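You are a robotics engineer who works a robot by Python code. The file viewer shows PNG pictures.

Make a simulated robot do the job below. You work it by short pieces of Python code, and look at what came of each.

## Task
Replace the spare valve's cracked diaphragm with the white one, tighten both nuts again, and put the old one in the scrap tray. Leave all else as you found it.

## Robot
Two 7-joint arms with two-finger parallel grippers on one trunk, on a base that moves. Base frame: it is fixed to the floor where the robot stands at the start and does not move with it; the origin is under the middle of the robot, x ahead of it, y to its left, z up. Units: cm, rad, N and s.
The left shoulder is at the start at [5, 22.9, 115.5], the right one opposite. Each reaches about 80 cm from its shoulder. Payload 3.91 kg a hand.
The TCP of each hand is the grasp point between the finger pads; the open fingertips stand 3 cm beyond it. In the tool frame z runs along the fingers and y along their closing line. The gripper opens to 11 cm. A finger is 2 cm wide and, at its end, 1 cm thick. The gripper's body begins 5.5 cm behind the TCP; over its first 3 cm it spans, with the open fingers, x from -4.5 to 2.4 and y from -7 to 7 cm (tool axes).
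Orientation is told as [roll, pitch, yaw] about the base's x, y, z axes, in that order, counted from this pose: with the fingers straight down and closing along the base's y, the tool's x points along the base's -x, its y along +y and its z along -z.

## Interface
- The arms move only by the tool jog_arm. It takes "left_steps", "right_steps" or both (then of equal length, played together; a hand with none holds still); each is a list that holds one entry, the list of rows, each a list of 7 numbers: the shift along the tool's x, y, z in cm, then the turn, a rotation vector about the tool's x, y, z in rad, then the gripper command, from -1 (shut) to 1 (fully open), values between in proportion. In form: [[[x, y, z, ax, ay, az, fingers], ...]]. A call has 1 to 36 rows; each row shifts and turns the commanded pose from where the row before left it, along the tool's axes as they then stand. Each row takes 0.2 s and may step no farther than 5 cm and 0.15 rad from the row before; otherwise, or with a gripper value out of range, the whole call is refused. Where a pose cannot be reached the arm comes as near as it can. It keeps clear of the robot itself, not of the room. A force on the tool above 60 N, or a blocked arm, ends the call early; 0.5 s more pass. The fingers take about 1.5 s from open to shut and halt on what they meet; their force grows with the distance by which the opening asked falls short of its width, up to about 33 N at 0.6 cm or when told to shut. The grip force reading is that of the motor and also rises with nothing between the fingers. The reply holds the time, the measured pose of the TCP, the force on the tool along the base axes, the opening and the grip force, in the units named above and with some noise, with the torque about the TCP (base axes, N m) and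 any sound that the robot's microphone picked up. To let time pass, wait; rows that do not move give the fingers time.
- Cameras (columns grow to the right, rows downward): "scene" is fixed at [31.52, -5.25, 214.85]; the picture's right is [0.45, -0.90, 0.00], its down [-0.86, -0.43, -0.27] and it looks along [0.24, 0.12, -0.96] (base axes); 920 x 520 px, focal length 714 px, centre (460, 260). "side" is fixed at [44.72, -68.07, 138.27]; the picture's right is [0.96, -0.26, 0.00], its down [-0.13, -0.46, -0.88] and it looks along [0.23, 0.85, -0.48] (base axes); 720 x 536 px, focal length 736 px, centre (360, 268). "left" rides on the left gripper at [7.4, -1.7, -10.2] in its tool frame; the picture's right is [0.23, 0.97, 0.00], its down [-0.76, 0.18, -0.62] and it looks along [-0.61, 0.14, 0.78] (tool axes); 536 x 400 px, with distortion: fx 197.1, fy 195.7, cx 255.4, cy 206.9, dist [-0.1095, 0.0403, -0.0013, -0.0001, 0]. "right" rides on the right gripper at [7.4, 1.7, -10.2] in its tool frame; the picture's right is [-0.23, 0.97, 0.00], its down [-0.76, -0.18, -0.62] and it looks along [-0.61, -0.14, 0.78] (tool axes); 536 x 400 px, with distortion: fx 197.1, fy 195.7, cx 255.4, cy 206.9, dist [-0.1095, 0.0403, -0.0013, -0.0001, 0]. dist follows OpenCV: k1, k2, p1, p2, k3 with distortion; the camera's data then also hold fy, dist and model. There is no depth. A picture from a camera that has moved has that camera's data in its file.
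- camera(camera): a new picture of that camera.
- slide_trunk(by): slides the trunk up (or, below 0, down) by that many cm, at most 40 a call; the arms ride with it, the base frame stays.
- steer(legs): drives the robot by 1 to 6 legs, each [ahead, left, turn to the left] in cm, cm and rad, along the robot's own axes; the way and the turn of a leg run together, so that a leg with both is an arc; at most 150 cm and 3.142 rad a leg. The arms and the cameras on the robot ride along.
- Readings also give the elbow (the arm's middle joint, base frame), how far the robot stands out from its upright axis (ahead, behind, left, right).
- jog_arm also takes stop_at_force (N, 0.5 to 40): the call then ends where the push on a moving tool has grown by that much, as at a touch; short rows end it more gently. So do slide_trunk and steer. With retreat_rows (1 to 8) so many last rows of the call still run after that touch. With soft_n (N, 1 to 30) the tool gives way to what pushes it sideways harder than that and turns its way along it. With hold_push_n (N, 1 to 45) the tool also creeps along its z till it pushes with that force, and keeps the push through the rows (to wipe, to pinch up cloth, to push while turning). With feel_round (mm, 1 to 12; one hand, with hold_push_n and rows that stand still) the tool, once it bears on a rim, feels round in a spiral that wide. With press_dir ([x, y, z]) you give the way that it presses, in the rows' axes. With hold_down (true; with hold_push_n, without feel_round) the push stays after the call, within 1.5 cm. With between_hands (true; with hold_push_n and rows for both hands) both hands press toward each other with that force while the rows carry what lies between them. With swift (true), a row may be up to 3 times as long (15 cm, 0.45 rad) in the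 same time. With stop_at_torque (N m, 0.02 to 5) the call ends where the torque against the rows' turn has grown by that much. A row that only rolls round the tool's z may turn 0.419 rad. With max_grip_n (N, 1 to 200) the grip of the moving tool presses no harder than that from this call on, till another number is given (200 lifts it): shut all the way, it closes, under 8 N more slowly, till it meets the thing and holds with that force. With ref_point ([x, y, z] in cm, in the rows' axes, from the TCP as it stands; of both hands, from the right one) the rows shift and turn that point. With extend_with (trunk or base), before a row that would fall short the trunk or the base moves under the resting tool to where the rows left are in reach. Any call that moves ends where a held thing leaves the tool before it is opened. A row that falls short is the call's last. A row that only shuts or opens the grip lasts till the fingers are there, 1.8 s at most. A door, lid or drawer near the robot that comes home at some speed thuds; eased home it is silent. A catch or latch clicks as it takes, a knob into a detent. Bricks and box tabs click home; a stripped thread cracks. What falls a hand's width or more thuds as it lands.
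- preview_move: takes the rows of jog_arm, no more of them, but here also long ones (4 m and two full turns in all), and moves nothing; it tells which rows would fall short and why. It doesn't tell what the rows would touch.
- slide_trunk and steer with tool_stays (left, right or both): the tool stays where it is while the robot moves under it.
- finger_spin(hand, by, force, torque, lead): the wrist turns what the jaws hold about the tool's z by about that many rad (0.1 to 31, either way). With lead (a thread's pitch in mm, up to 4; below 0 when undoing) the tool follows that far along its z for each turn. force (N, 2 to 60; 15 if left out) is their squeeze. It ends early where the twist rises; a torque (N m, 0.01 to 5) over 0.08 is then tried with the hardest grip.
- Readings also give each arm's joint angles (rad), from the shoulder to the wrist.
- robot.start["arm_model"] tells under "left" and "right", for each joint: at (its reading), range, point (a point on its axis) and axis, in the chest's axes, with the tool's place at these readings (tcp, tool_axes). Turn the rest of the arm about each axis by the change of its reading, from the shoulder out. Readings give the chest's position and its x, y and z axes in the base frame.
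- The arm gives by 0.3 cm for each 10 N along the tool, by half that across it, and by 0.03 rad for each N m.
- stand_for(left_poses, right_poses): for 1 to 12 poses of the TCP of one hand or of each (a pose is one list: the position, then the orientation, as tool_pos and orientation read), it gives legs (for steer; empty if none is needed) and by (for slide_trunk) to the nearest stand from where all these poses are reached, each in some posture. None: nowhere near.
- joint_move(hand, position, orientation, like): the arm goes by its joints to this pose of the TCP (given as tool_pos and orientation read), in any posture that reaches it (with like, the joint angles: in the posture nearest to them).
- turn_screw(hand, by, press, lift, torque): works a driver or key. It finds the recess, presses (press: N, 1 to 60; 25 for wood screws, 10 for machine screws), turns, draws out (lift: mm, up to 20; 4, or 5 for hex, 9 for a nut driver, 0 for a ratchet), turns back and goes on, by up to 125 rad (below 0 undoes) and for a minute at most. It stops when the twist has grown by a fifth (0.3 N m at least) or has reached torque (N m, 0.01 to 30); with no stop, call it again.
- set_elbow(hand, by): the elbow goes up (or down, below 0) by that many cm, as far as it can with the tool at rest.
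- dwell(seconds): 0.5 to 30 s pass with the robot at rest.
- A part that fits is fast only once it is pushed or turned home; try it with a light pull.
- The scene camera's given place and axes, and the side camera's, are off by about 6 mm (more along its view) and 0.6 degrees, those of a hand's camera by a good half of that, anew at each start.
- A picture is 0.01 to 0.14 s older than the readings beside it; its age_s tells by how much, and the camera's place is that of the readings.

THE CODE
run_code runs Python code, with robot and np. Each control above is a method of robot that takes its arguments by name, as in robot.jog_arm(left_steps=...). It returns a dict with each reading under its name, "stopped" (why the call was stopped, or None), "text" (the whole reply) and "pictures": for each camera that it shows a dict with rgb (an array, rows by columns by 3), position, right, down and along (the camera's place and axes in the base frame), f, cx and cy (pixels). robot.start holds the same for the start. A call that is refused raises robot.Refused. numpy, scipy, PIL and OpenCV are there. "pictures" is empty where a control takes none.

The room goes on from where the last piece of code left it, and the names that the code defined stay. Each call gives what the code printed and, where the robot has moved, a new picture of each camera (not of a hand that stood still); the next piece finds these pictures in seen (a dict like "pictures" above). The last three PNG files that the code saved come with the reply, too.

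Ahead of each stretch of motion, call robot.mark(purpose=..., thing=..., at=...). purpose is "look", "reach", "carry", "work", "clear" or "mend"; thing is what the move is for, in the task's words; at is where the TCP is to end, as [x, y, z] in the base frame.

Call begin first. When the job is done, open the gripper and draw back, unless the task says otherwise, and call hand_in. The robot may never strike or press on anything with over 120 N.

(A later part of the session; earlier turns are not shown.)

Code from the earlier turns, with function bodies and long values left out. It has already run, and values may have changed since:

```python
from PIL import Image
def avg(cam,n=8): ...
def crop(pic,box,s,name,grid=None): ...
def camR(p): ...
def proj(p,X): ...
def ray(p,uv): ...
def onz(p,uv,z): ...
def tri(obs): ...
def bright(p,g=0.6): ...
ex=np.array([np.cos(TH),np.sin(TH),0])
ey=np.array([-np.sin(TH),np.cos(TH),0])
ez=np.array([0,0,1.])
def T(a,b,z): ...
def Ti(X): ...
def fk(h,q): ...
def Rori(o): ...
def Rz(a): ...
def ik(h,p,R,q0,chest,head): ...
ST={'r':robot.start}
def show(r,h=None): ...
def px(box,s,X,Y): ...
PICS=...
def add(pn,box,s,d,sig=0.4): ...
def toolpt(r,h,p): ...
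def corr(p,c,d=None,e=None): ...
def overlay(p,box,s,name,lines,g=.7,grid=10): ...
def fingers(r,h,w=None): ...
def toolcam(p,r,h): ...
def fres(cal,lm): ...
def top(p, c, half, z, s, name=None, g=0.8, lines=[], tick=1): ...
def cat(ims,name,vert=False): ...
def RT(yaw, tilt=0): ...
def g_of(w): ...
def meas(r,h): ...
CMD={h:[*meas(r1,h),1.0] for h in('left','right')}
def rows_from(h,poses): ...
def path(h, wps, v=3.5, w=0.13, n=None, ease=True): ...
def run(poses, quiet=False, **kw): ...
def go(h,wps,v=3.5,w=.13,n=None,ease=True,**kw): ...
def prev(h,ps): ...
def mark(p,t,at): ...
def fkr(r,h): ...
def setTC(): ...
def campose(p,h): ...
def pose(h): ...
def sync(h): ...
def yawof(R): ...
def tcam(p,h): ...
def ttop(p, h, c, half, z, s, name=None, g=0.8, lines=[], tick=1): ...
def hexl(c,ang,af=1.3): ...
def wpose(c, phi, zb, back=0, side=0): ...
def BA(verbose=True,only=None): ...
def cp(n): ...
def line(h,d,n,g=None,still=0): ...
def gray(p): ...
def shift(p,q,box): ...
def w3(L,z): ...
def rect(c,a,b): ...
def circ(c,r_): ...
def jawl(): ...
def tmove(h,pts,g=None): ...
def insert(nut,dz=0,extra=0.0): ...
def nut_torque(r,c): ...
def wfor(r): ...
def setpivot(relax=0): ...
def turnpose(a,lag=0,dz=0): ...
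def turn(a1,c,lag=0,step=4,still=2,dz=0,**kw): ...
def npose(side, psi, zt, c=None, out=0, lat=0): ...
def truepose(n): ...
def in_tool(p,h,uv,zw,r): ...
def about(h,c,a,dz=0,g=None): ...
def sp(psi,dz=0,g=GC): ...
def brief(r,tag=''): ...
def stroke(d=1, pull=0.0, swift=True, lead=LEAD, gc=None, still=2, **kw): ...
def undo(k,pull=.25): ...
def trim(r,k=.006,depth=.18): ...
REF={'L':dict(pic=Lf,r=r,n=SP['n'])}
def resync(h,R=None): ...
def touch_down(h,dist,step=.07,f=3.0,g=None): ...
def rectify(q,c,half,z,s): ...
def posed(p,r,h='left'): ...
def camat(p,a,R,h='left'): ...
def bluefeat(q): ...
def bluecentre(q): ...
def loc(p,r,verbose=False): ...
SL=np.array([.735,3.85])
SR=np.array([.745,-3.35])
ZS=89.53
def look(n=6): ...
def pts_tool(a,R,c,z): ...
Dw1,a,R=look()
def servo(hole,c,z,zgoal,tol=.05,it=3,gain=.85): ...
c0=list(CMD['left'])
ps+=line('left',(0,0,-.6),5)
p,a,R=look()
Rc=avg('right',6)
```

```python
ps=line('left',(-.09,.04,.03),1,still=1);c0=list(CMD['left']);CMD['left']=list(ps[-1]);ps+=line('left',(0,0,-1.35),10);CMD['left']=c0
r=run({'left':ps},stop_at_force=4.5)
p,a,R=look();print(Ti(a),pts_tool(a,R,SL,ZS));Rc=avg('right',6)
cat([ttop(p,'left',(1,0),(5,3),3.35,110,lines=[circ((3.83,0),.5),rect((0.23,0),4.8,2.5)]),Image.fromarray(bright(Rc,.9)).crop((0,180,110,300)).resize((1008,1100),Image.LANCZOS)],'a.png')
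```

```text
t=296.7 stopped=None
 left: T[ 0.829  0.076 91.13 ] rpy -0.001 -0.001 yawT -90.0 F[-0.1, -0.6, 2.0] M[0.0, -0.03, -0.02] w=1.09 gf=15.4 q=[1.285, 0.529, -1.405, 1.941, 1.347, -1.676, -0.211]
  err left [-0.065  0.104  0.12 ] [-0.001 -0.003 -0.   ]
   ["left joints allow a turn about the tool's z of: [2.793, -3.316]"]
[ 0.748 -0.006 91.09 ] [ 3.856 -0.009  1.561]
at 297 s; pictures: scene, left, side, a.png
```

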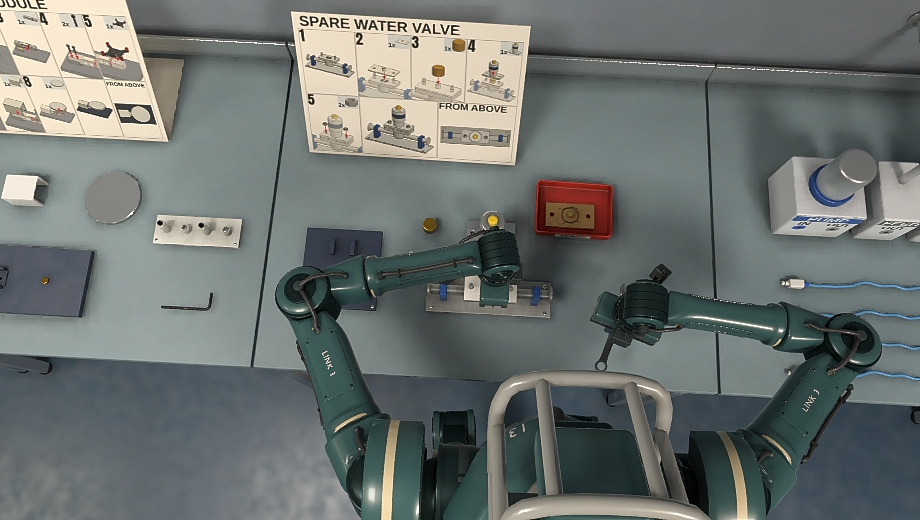

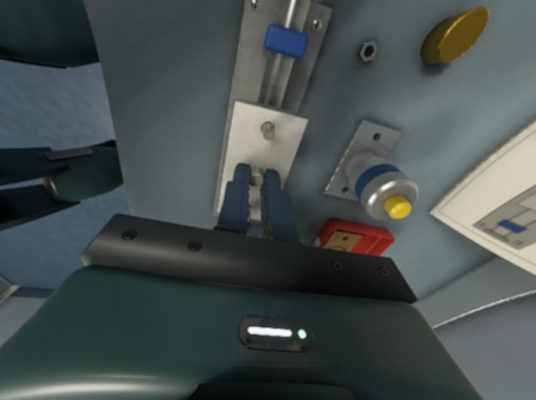

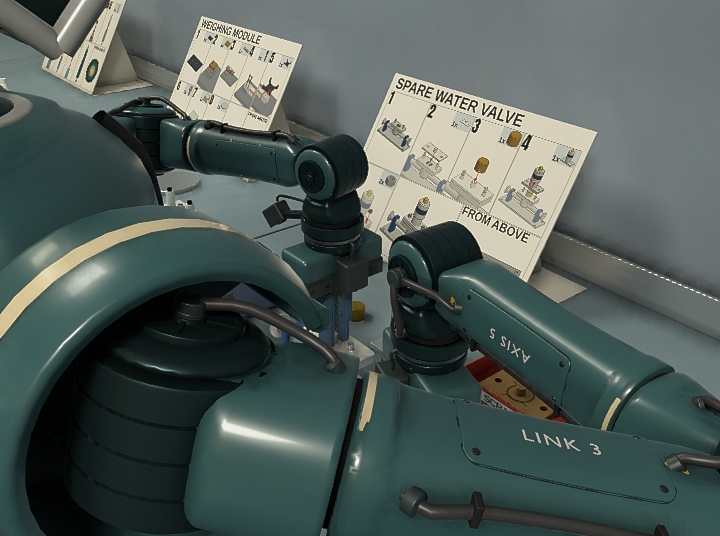

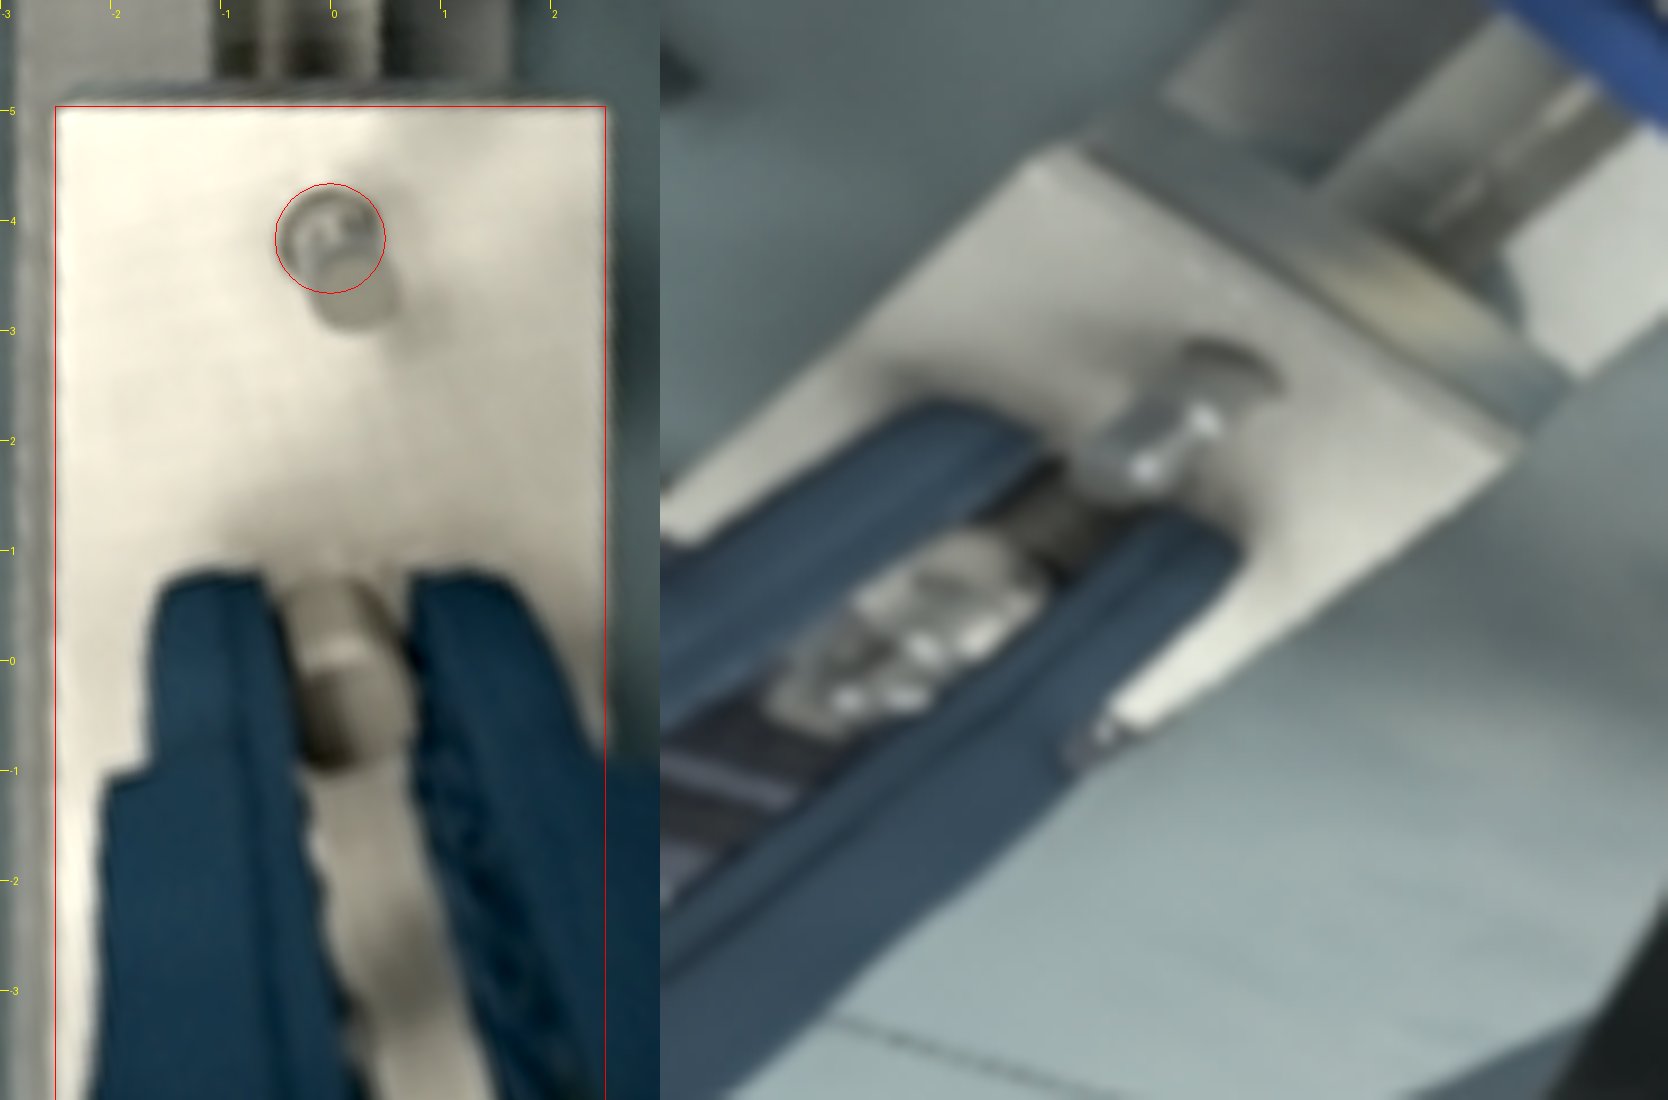

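```python
pc=Ti(REF['C']['rt']['left_tool_pos'])
mark('reach','brass cap',T(*pc))
resync('left',RT(-90));p,R,_=CMD['left']
ps=[(p,R,g_of(2.6))]
c0=list(CMD['left']);CMD['left']=list(ps[-1])
ps+=path('left',[(p+2.6*ez,R,None),(T(8,7,93.8),R,g_of(4.2)),(T(pc[0]-.3,pc[1]-.2,88),R,g_of(4.4)),(T(pc[0],pc[1],83.6),R,g_of(4.2))],v=2.6)
CMD['left']=c0
r=run({'left':ps+[ps[-1]]})
p=avg('left',6)
cat([ttop(W_,'left',(0,0),(2.5,2.5),1.6,130,lines=[circ((0,0),1.3)],tick=.5) for W_ in(REF['C']['seated'],p)],'a.png')
Sb3=avg('scene',6);crop(Sb3,(440,255,540,320),12,'b.png',10)
```

```text
t=300.0 stopped=None
 left: T[14.618 12.628 83.62 ] rpy -0.004 -0.004 yawT -90.0 F[0.3, -0.5, 0.0] M[-0.01, -0.03, -0.01] w=4.33 gf=0.1 q=[1.227, 0.609, -1.414, 1.363, 1.309, -1.471, -0.85]
  err left [0.134 0.083 0.02 ] [-0.005  0.002 -0.   ]
   ["left joints allow a turn about the tool's z of: [2.094, -4.887]"]
at 300 s; pictures: scene, left, side, a.png, b.png
```

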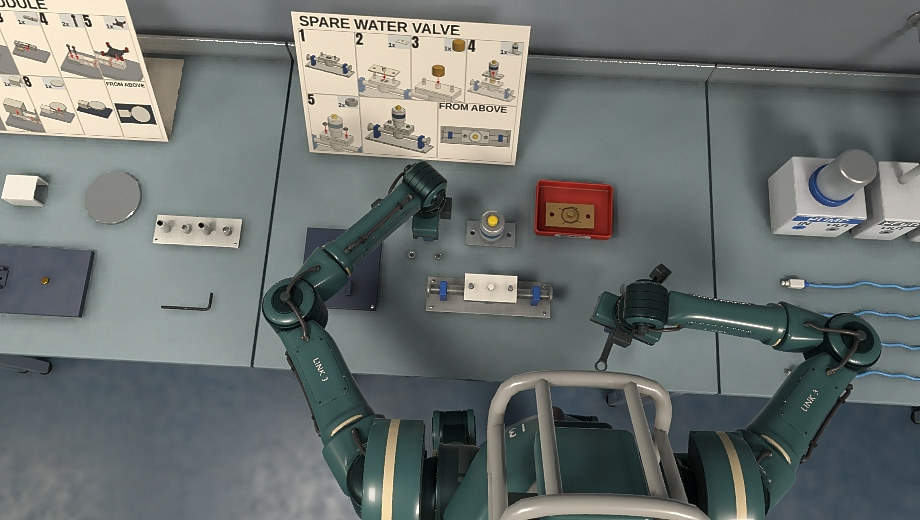

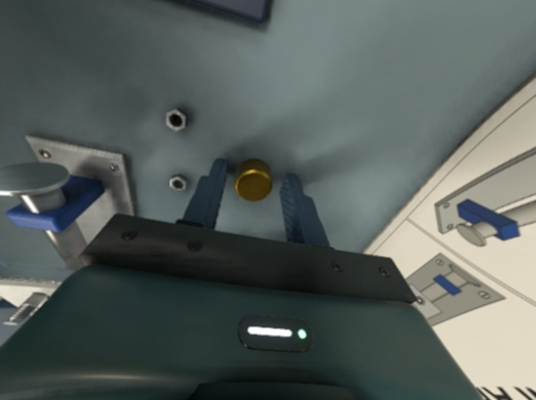

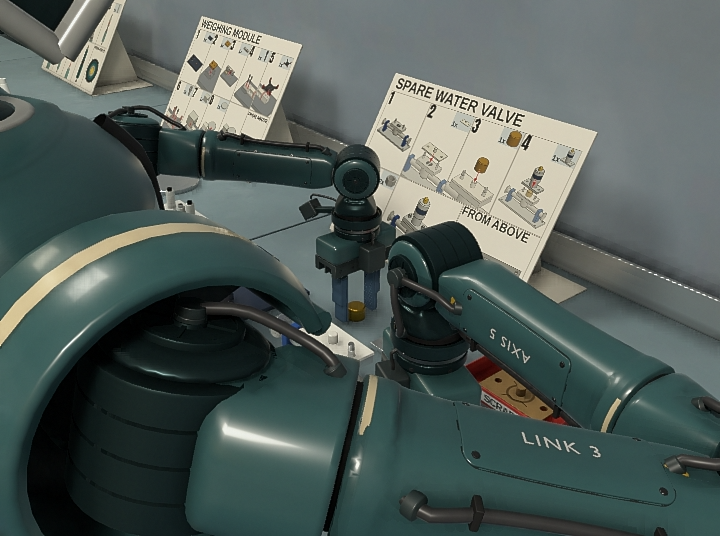

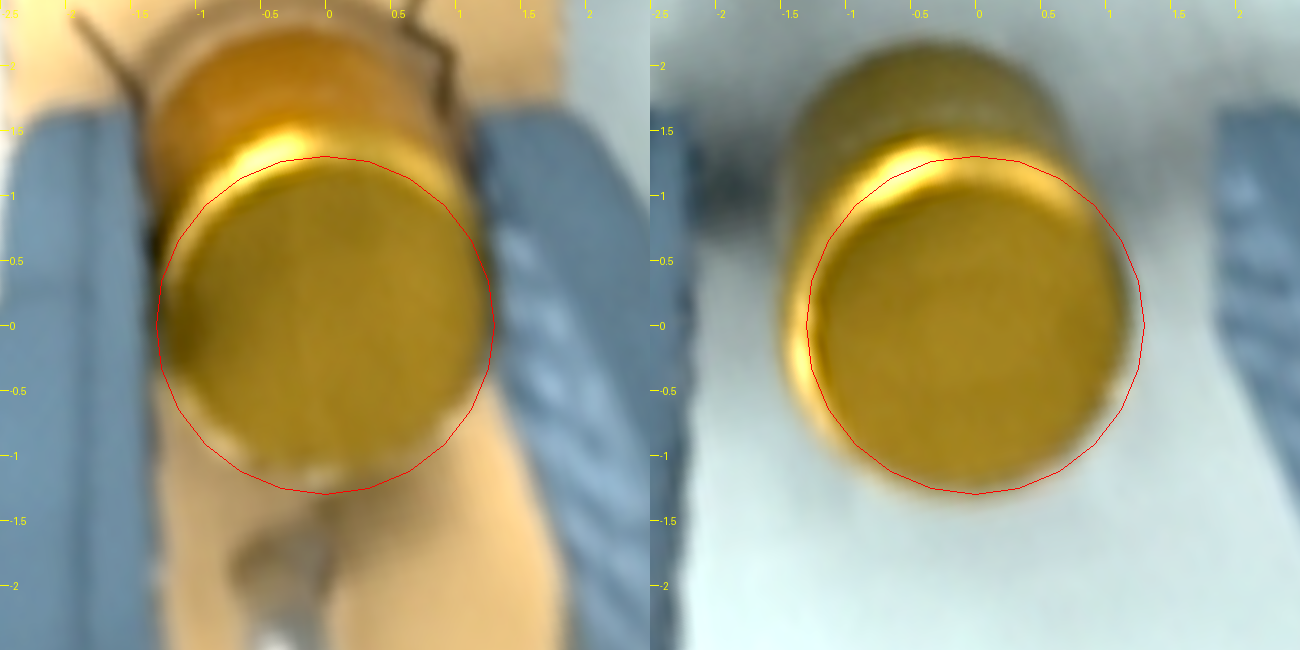

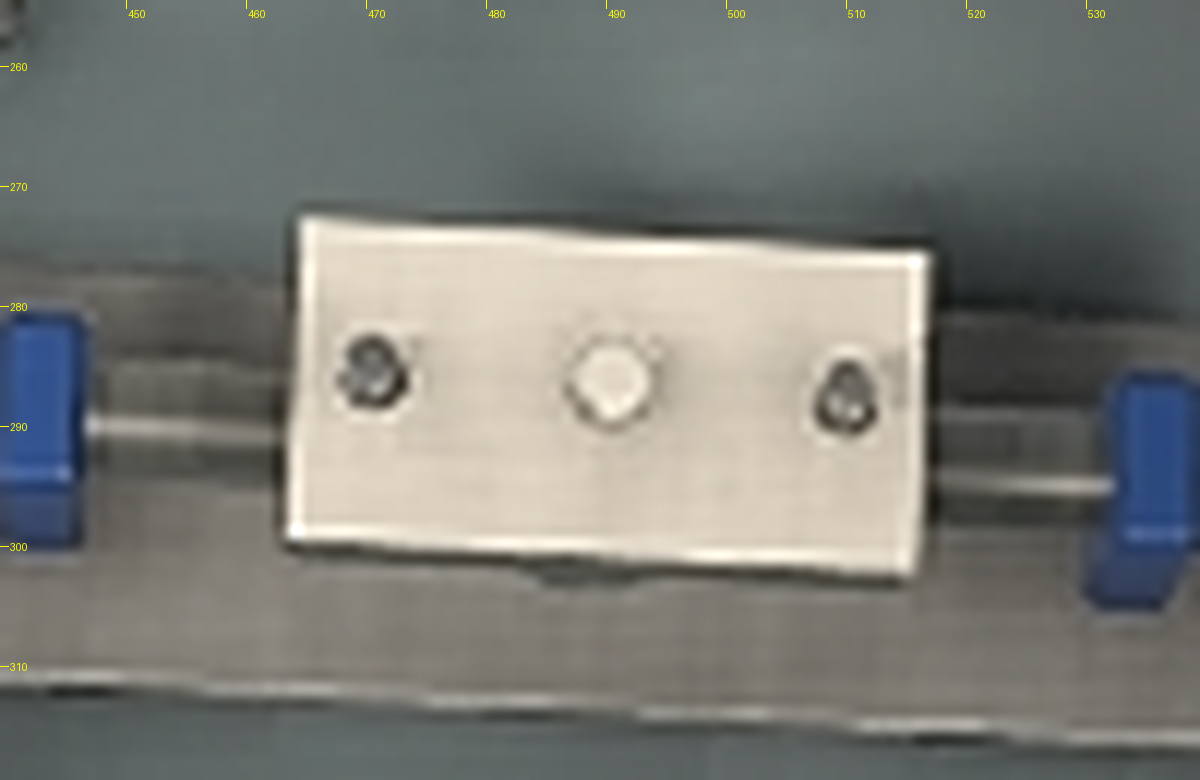

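```python
d=(-.13,-.1,-.05)
r=run({'left':line('left',d,1,g_of(3.5),1)+line('left',d,1,-1,1)},max_grip_n=16)
BOSS=np.array([.748,.225])
mark('carry','brass cap onto the new diaphragm',T(*BOSS,91.55))
resync('left',RT(-90));p=CMD['left'][0]
ps=path('left',[(p+3*ez,None,-1),(T(9.5,8,93.2),None,-1),(T(3.5,1.2,94.6),None,-1),(T(BOSS[0],BOSS[1],93.3),None,-1)],v=2.6)
r=run({'left':ps+[ps[-1]]})
p,a,R=look();print(Ti(a),pts_tool(a,R,BOSS,89.1))
cat([ttop(W_,'left',(0,0),(2.5,2.5),1.6,130,lines=[circ((0,0),1.3)],tick=.5) for W_ in(REF['C']['seated'],p)],'a.png')
```

```text
t=301.4 stopped=None
 left: T[14.392 12.509 83.41 ] rpy -0.004 -0.004 yawT -90.0 F[-0.8, -0.1, 0.1] M[0.05, -0.01, -0.01] w=2.75 gf=16.0 q=[1.225, 0.607, -1.414, 1.365, 1.307, -1.471, -0.845]
  err left [ 0.038  0.064 -0.14 ] [-0.005  0.002 -0.   ]
   ["left joints allow a turn about the tool's z of: [2.094, -4.712]"]
t=304.2 stopped=None
 left: T[ 0.757  0.161 93.27 ] rpy -0.004 -0.004 yawT -90.0 F[0.4, -1.0, -0.7] M[0.0, 0.02, 0.02] w=2.75 gf=15.8 q=[1.299, 0.534, -1.375, 1.953, 1.375, -1.705, -0.209]
  err left [ 0.009 -0.064 -0.03 ] [-0.005  0.002  0.001]
   ["left joints allow a turn about the tool's z of: [2.793, -3.316]"]
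[ 0.651  0.213 93.232] [0.023 0.112 4.131]
at 304 s; pictures: scene, left, side, a.png
```

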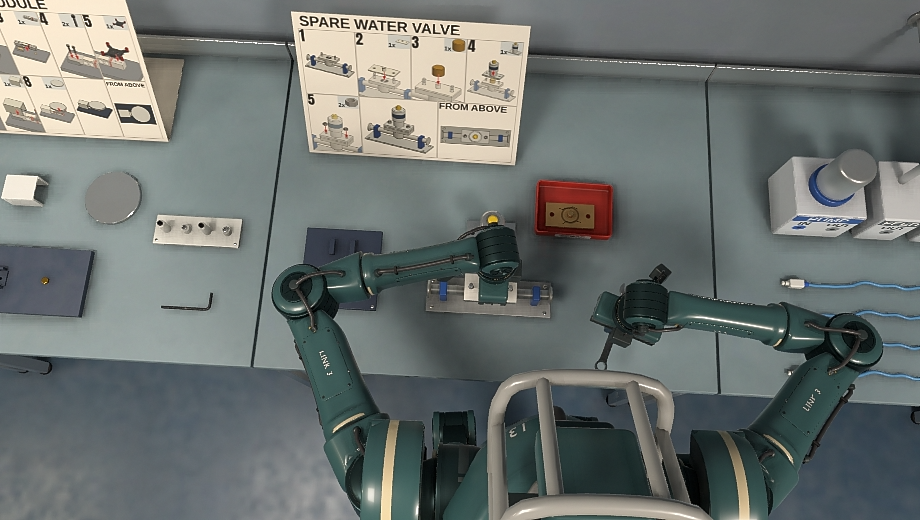

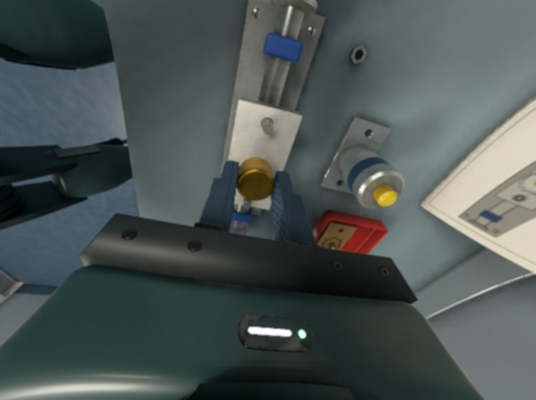

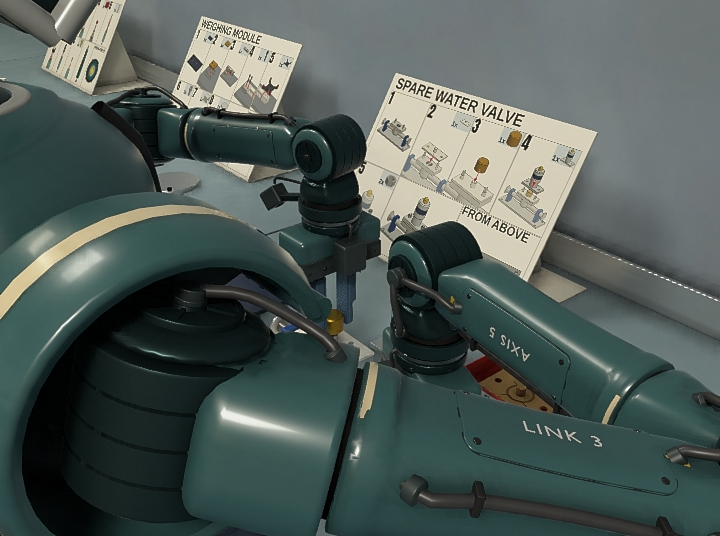

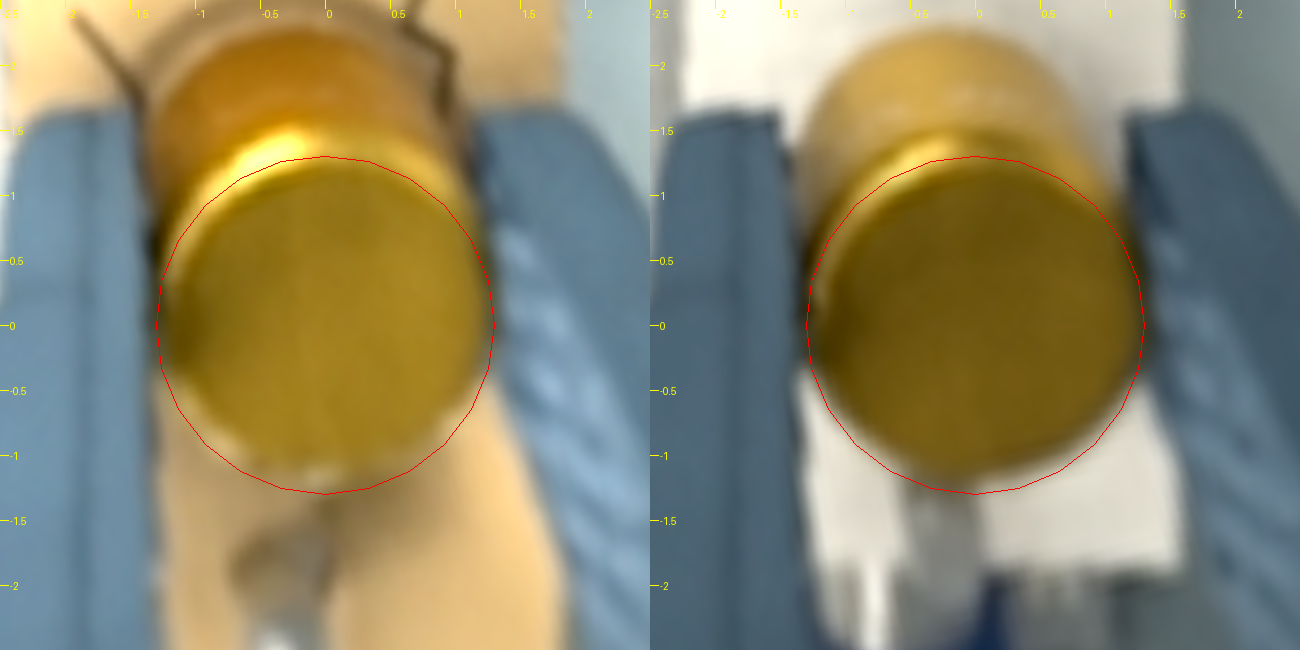

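```python
p,a,R,e=servo((0.05,0),BOSS,89.1,92.85,tol=.07,it=1,gain=.6)
r=run({'left':line('left',(.5*e[1],.5*e[0],-1.65),12)},stop_at_force=4.5)
p,a,R=look();print(Ti(a),pts_tool(a,R,BOSS,89.1));Rc=avg('right',6)
cat([Image.fromarray(bright(p,.9)).crop((205,85,315,235)).resize((660,900),Image.LANCZOS),Image.fromarray(bright(Rc,.9)).crop((0,180,110,300)).resize((825,900),Image.LANCZOS)],'a.png')
```

```text
tcp [ 0.651  0.212 93.232] err tool [-0.026  0.113] yaw -90.0
tcp [ 0.821  0.208 92.877] err tool [-0.02  -0.057] yaw -90.04
t=307.7 stopped=None
 left: T[ 0.797  0.079 91.24 ] rpy -0.004 -0.002 yawT -90.0 F[-0.2, 0.4, 1.5] M[0.02, -0.03, 0.01] w=2.75 gf=15.6 q=[1.267, 0.531, -1.4, 1.939, 1.335, -1.676, -0.222]
  err left [ 0.01  -0.12  -0.028] [-0.003  0.003 -0.   ]
   ["left joints allow a turn about the tool's z of: [2.793, -3.316]"]
[ 0.785  0.085 91.28 ] [ 0.144 -0.028  2.18 ]
at 308 s; pictures: scene, left, side, a.png
```

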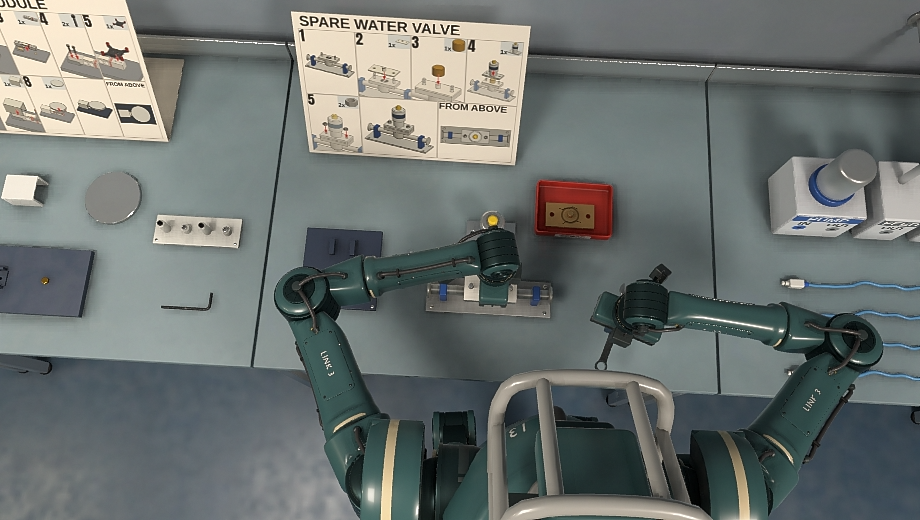

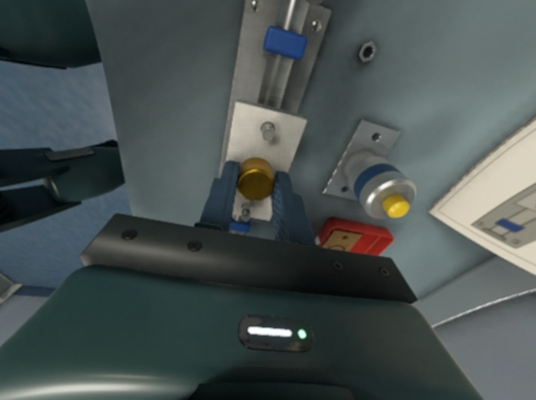

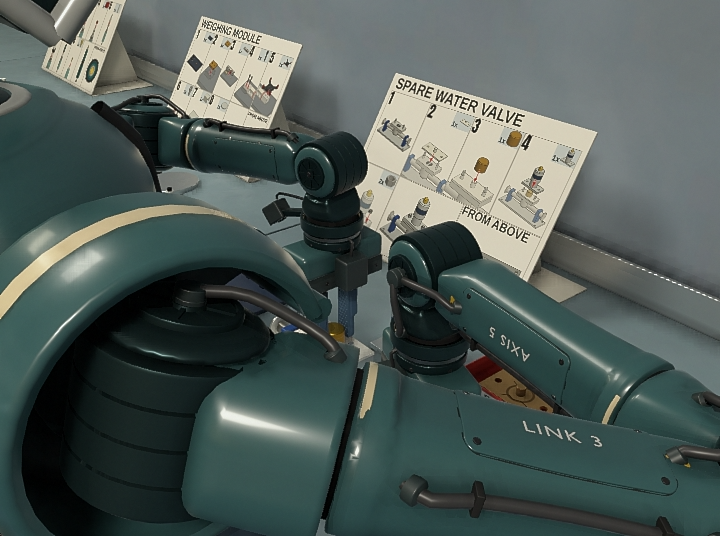

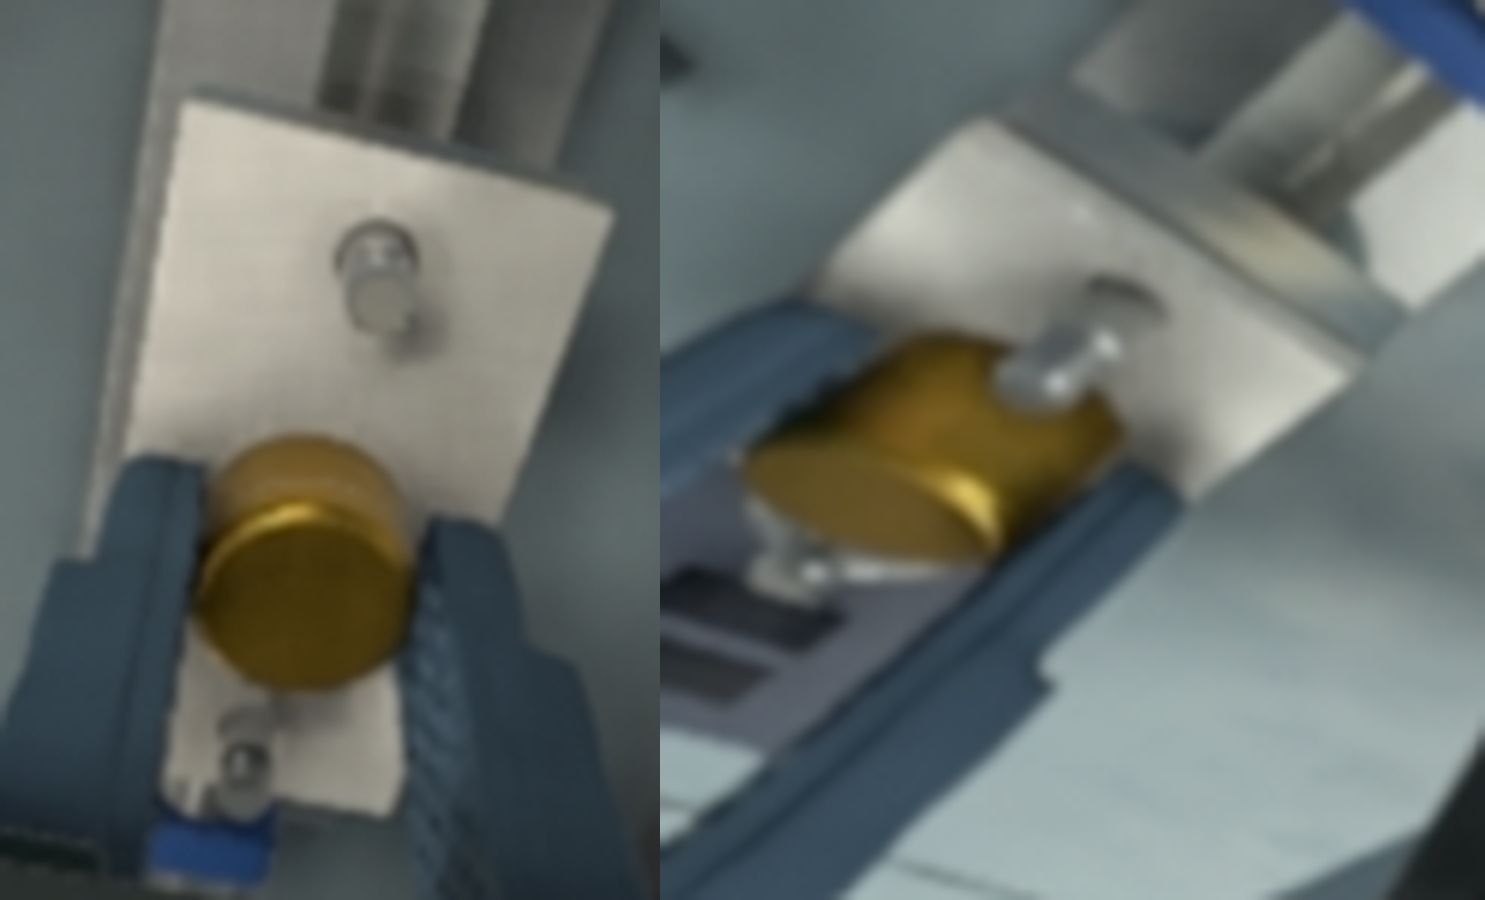

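```python
pb=Ti(REF['B']['rt']['left_tool_pos'])
mark('reach','bonnet',T(*pb))
resync('left',RT(-90));p,R,_=CMD['left']
ps=[(p,R,g_of(4.0))]
c0=list(CMD['left']);CMD['left']=list(ps[-1])
ps+=path('left',[(p+2.7*ez,R,None),(T(7,.3,95),R,g_of(6.2)),(T(pb[0]-.1,pb[1],93.2),R,g_of(6.4)),(T(pb[0],pb[1],87.35),R,g_of(6.0))],v=2.4)
CMD['left']=c0
r=run({'left':ps+[ps[-1]]})
p=avg('left',6)
cat([ttop(W_,'left',(3.2,0),(2.8,2.8),6.55,120,lines=[circ((3.65,0),.45)],tick=.5) for W_ in(REF['B']['table'],p)],'a.png')
Sb3=avg('scene',6);Rc2=avg('right',6)
cat([Image.fromarray(bright(W_,.9)).crop((0,180,110,300)).resize((715,780),Image.LANCZOS) for W_ in(PICS['Rb'][0],Rc2)],'b.png')
```

```text
t=310.9 stopped=None
 left: T[13.688  0.307 87.49 ] rpy -0.004 -0.002 yawT -90.0 F[0.6, 0.3, -0.8] M[0.04, 0.02, -0.02] w=6.04 gf=0.2 q=[1.279, 0.347, -1.415, 1.34, 1.295, -1.56, -0.621]
  err left [ 0.079 -0.144  0.14 ] [-0.003  0.003 -0.   ]
   ["left joints allow a turn about the tool's z of: [2.269, -3.84]"]
at 311 s; pictures: scene, left, side, a.png, b.png
```

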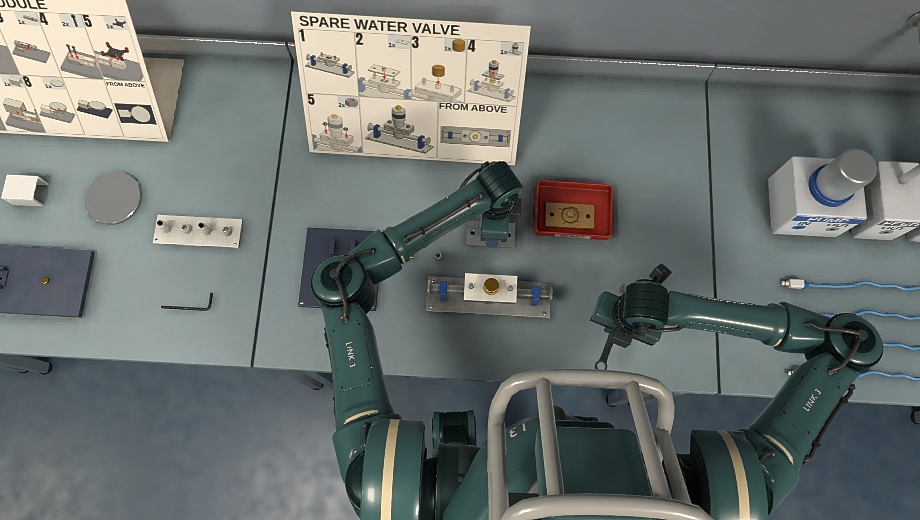

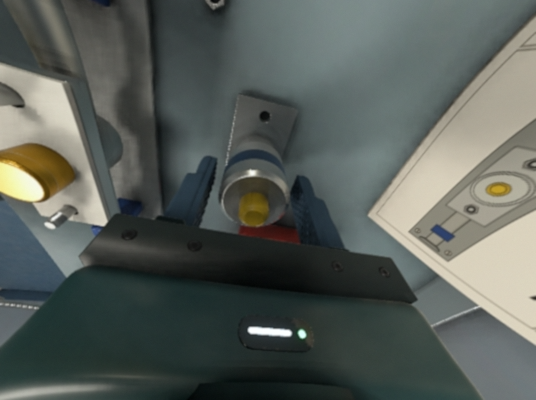

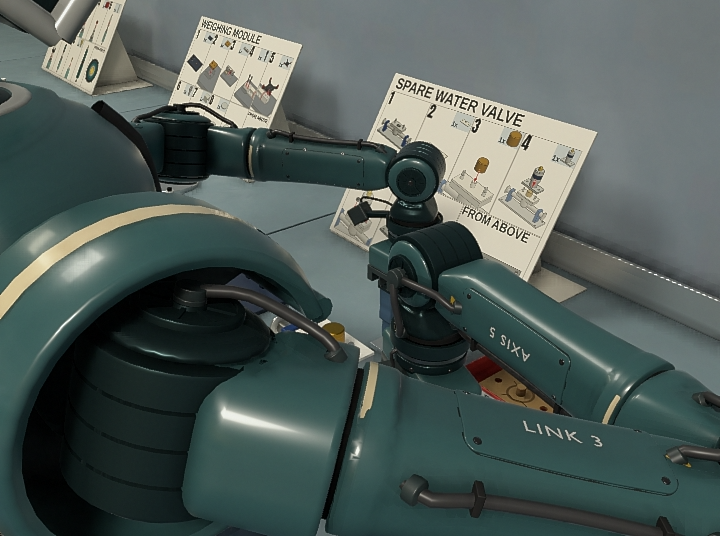

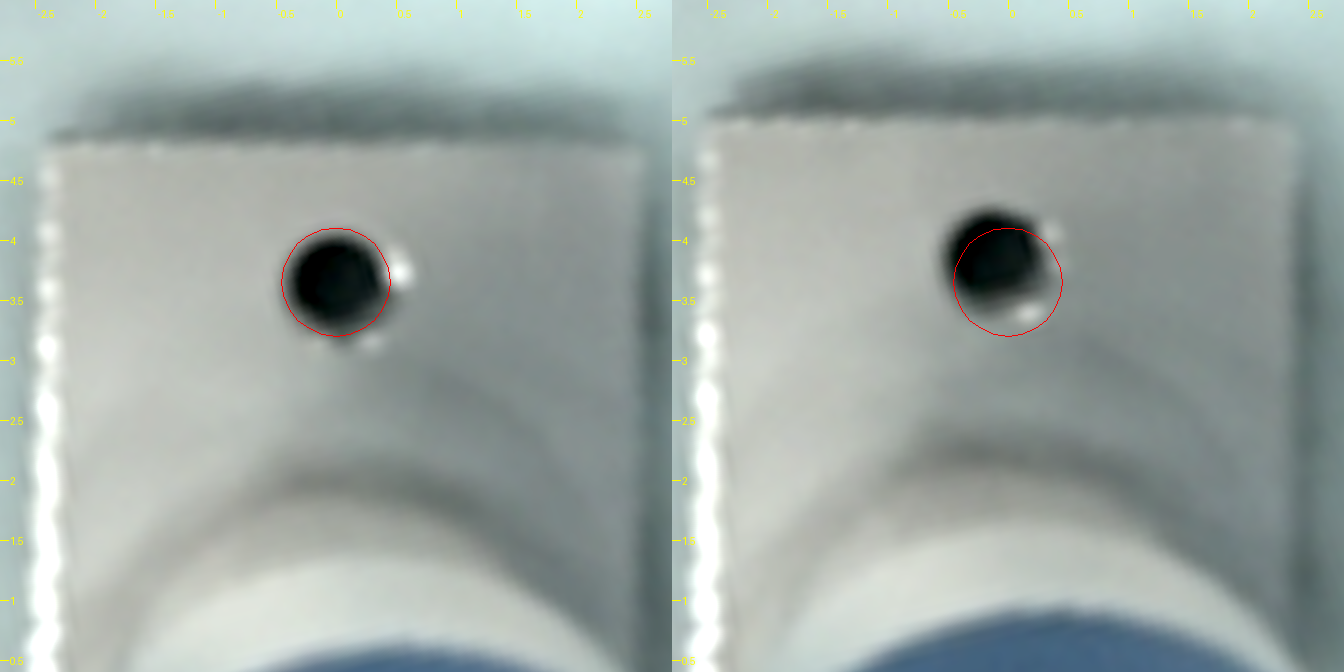

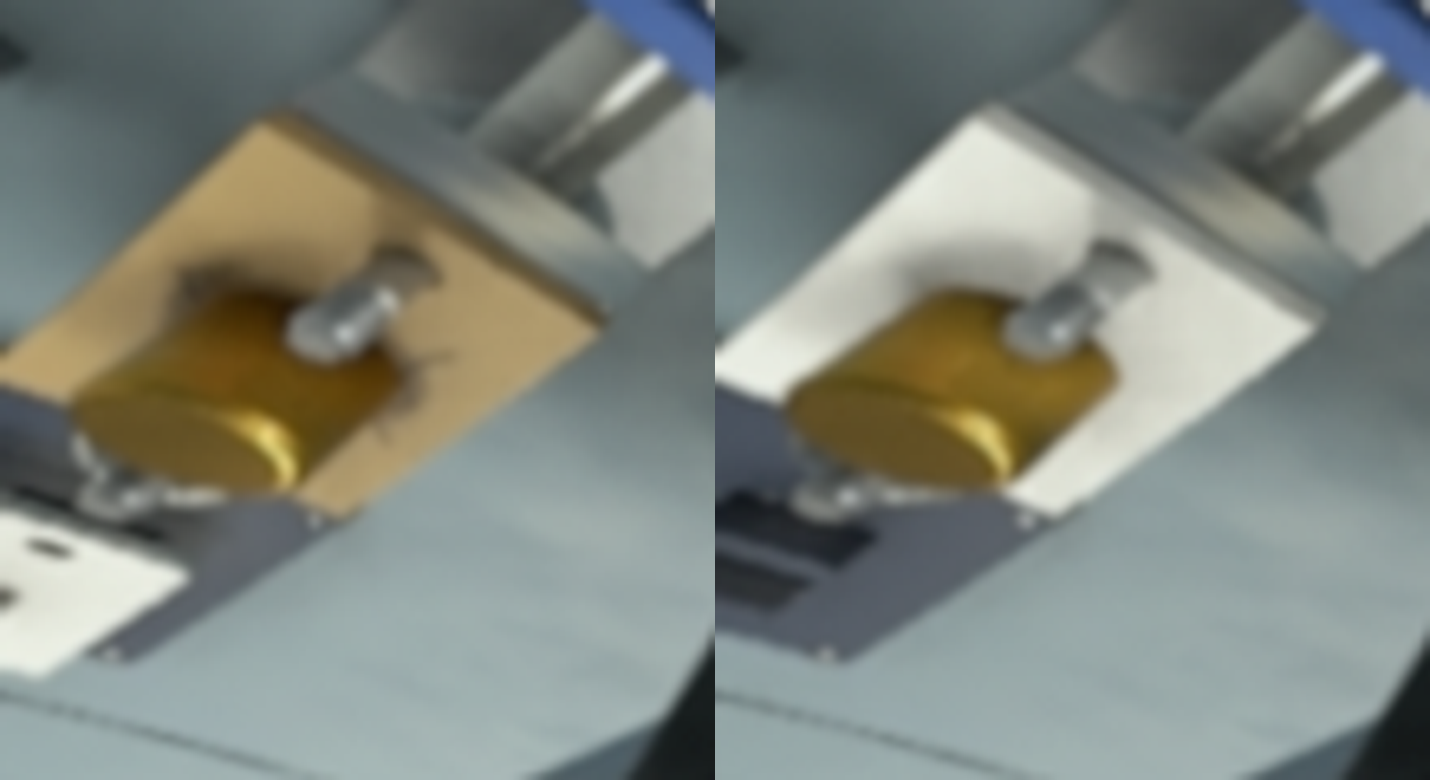

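```python
d=(-.1,.17,-.15)
r=run({'left':line('left',d,1,g_of(5.2),1)+line('left',d,1,-1,2)},max_grip_n=28)
mark('carry','bonnet onto the valve',T(.7,.23,95.2))
resync('left',RT(-90));p=CMD['left'][0]
ps=path('left',[(p+3*ez,None,-1),(T(12.5,.4,97),None,-1),(T(7,.3,99.9),None,-1),(T(1,.23,99.5),None,-1),(T(.72,.23,97.9),None,-1)],v=2.4)
r=run({'left':ps+[ps[-1]]})
p,a,R=look();print(Ti(a),yawof(R),pts_tool(a,R,SL,ZS),pts_tool(a,R,SR,ZS))
a0,R0_=loc(REF['B']['seated'],REF['B']['r']);print('ref',Ti(a0),yawof(R0_),pts_tool(a0,R0_,SL,88.7),pts_tool(a0,R0_,SR,88.7))
cat([ttop(W_,'left',(2.2,0),(3.8,2.8),6.55,120,lines=[circ((3.65,0),.45),rect((.05,0),4.8,2.45)],tick=.5) for W_ in(REF['B']['up2'],p)],'a.png')
print(shift(REF['B']['up2'],p,(238,196,272,228)),shift(REF['B']['up2'],p,(236,150,280,172)))
```

```text
t=312.4 stopped=None
 left: T[13.565  0.426 87.31 ] rpy -0.002 -0.002 yawT -90.0 F[-0.4, 0.2, -0.9] M[0.01, -0.05, 0.01] w=4.56 gf=25.6 q=[1.274, 0.354, -1.417, 1.347, 1.292, -1.555, -0.621]
  err left [ 0.057 -0.195  0.11 ] [-0.003  0.001 -0.   ]
   ["left joints allow a turn about the tool's z of: [2.269, -4.014]"]
t=315.4 stopped=None
 left: T[ 0.823  0.438 97.81 ] rpy -0.004 -0.002 yawT -90.0 F[0.5, -0.4, -4.4] M[0.02, 0.03, 0.02] w=4.56 gf=26.0 q=[1.429, 0.539, -1.368, 1.96, 1.51, -1.735, -0.19]
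  err left [ 0.103  0.208 -0.09 ] [-0.003  0.003 -0.   ]
   ["left joints allow a turn about the tool's z of: [2.793, -3.142]"]
[ 0.713  0.395 97.8  ] -90.00609489352239 [3.462 0.057 8.267] [-3.738  0.067  8.273]
ref [ 0.671  0.231 95.213] -89.87123662174386 [3.599 0.076 6.524] [-3.601  0.07   6.502]
[-0.25  1.32  0.93] [-0.17  1.05  0.99]
at 315 s; pictures: scene, left, side, a.png
```

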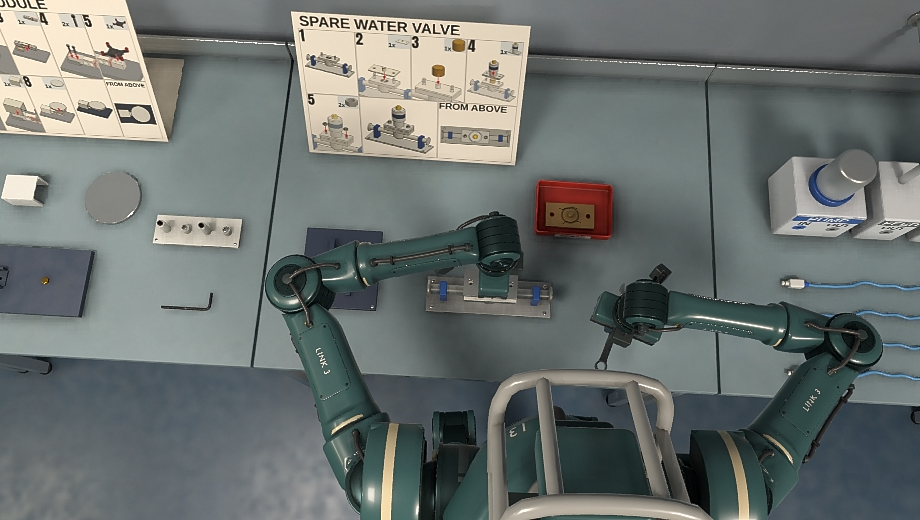

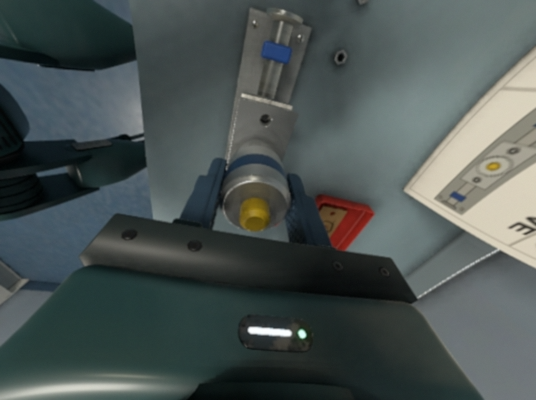

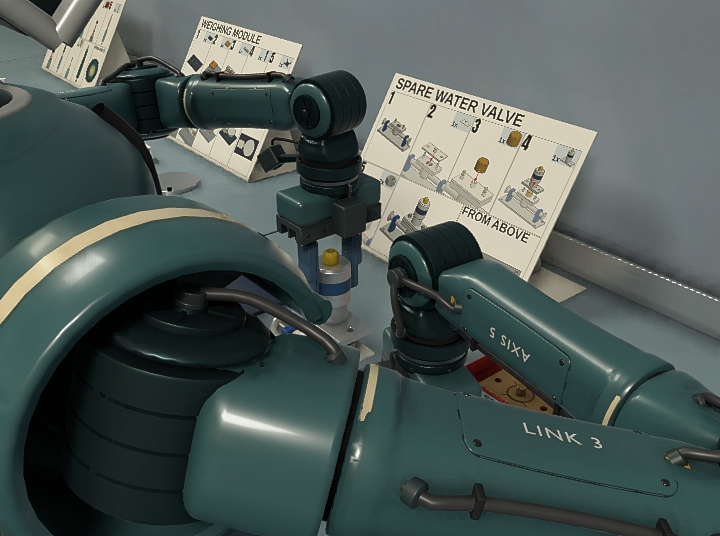

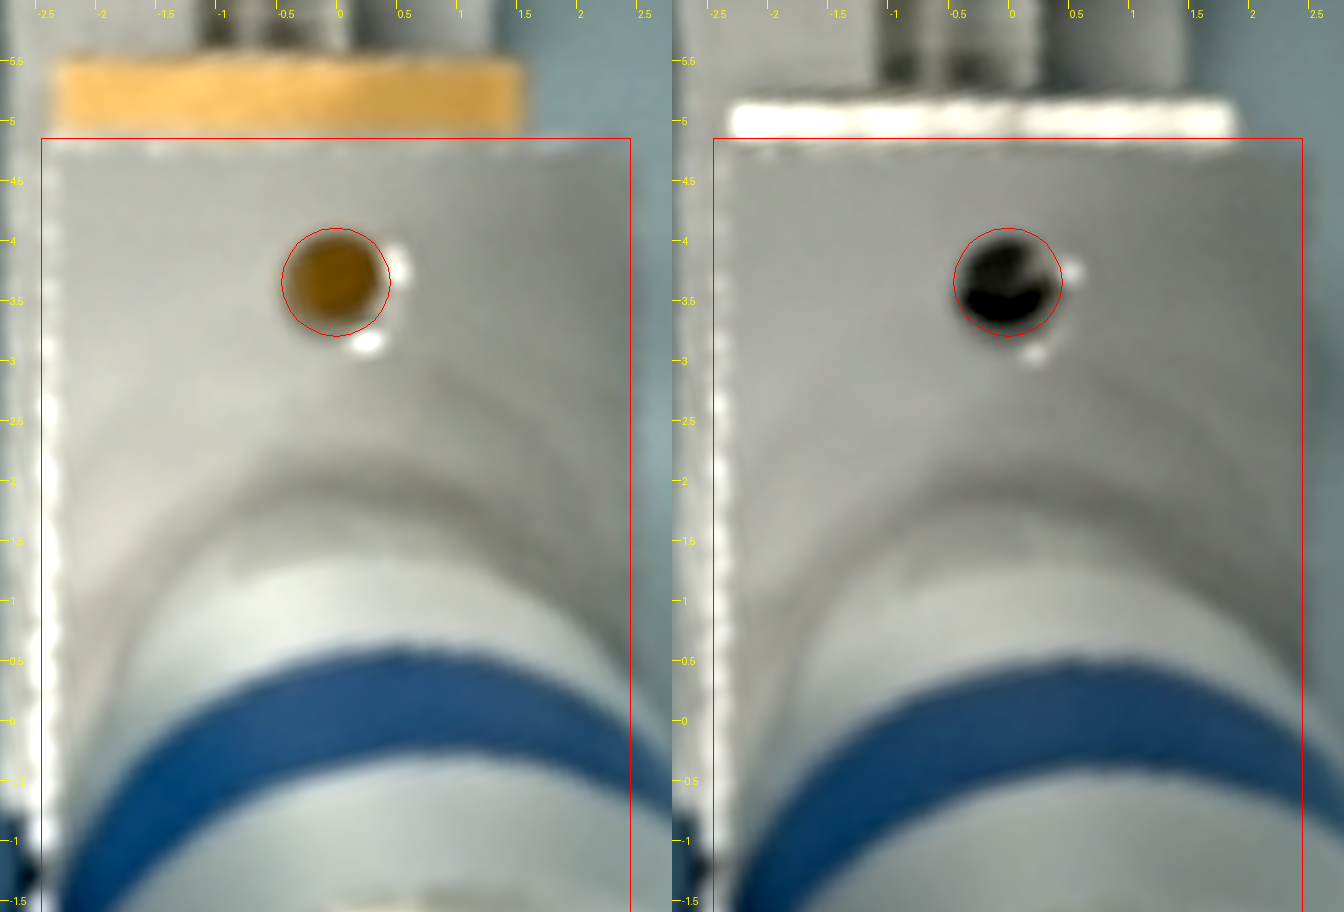

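```python
HB=(3.55,.03)
p,a,R,e=servo(HB,SL,ZS,97.25,tol=.06,it=1,gain=.7)
ps=line('left',(.6*e[1],.6*e[0],-1.1),8)
r=run({'left':ps+[ps[-1]]},stop_at_force=5)
p,a,R=look();print(Ti(a),pts_tool(a,R,SL,ZS));Rc=avg('right',6)
cat([Image.fromarray(bright(p,.9)).crop((215,75,315,175)).resize((800,800),Image.LANCZOS),Image.fromarray(bright(Rc,.9)).crop((0,180,110,300)).resize((733,800),Image.LANCZOS)],'a.png')
```

```text
tcp [ 0.71   0.394 97.8  ] err tool [-0.087  0.03 ] yaw -90.01
tcp [ 0.665  0.42  97.235] err tool [-0.105  0.06 ] yaw -90.07
t=318.3 stopped=None
 left: T[ 0.695  0.319 96.21 ] rpy 0.000 -0.002 yawT -90.0 F[0.8, 0.9, -4.7] M[0.03, -0.11, 0.05] w=4.56 gf=25.7 q=[1.412, 0.543, -1.405, 1.965, 1.477, -1.698, -0.187]
  err left [-0.082  0.213 -0.04 ] [-0.002 -0.001  0.001]
   ["left joints allow a turn about the tool's z of: [2.793, -3.142]"]
[ 0.634  0.305 96.149] [3.554 0.1   6.614]
at 318 s; pictures: scene, left, side, a.png
```

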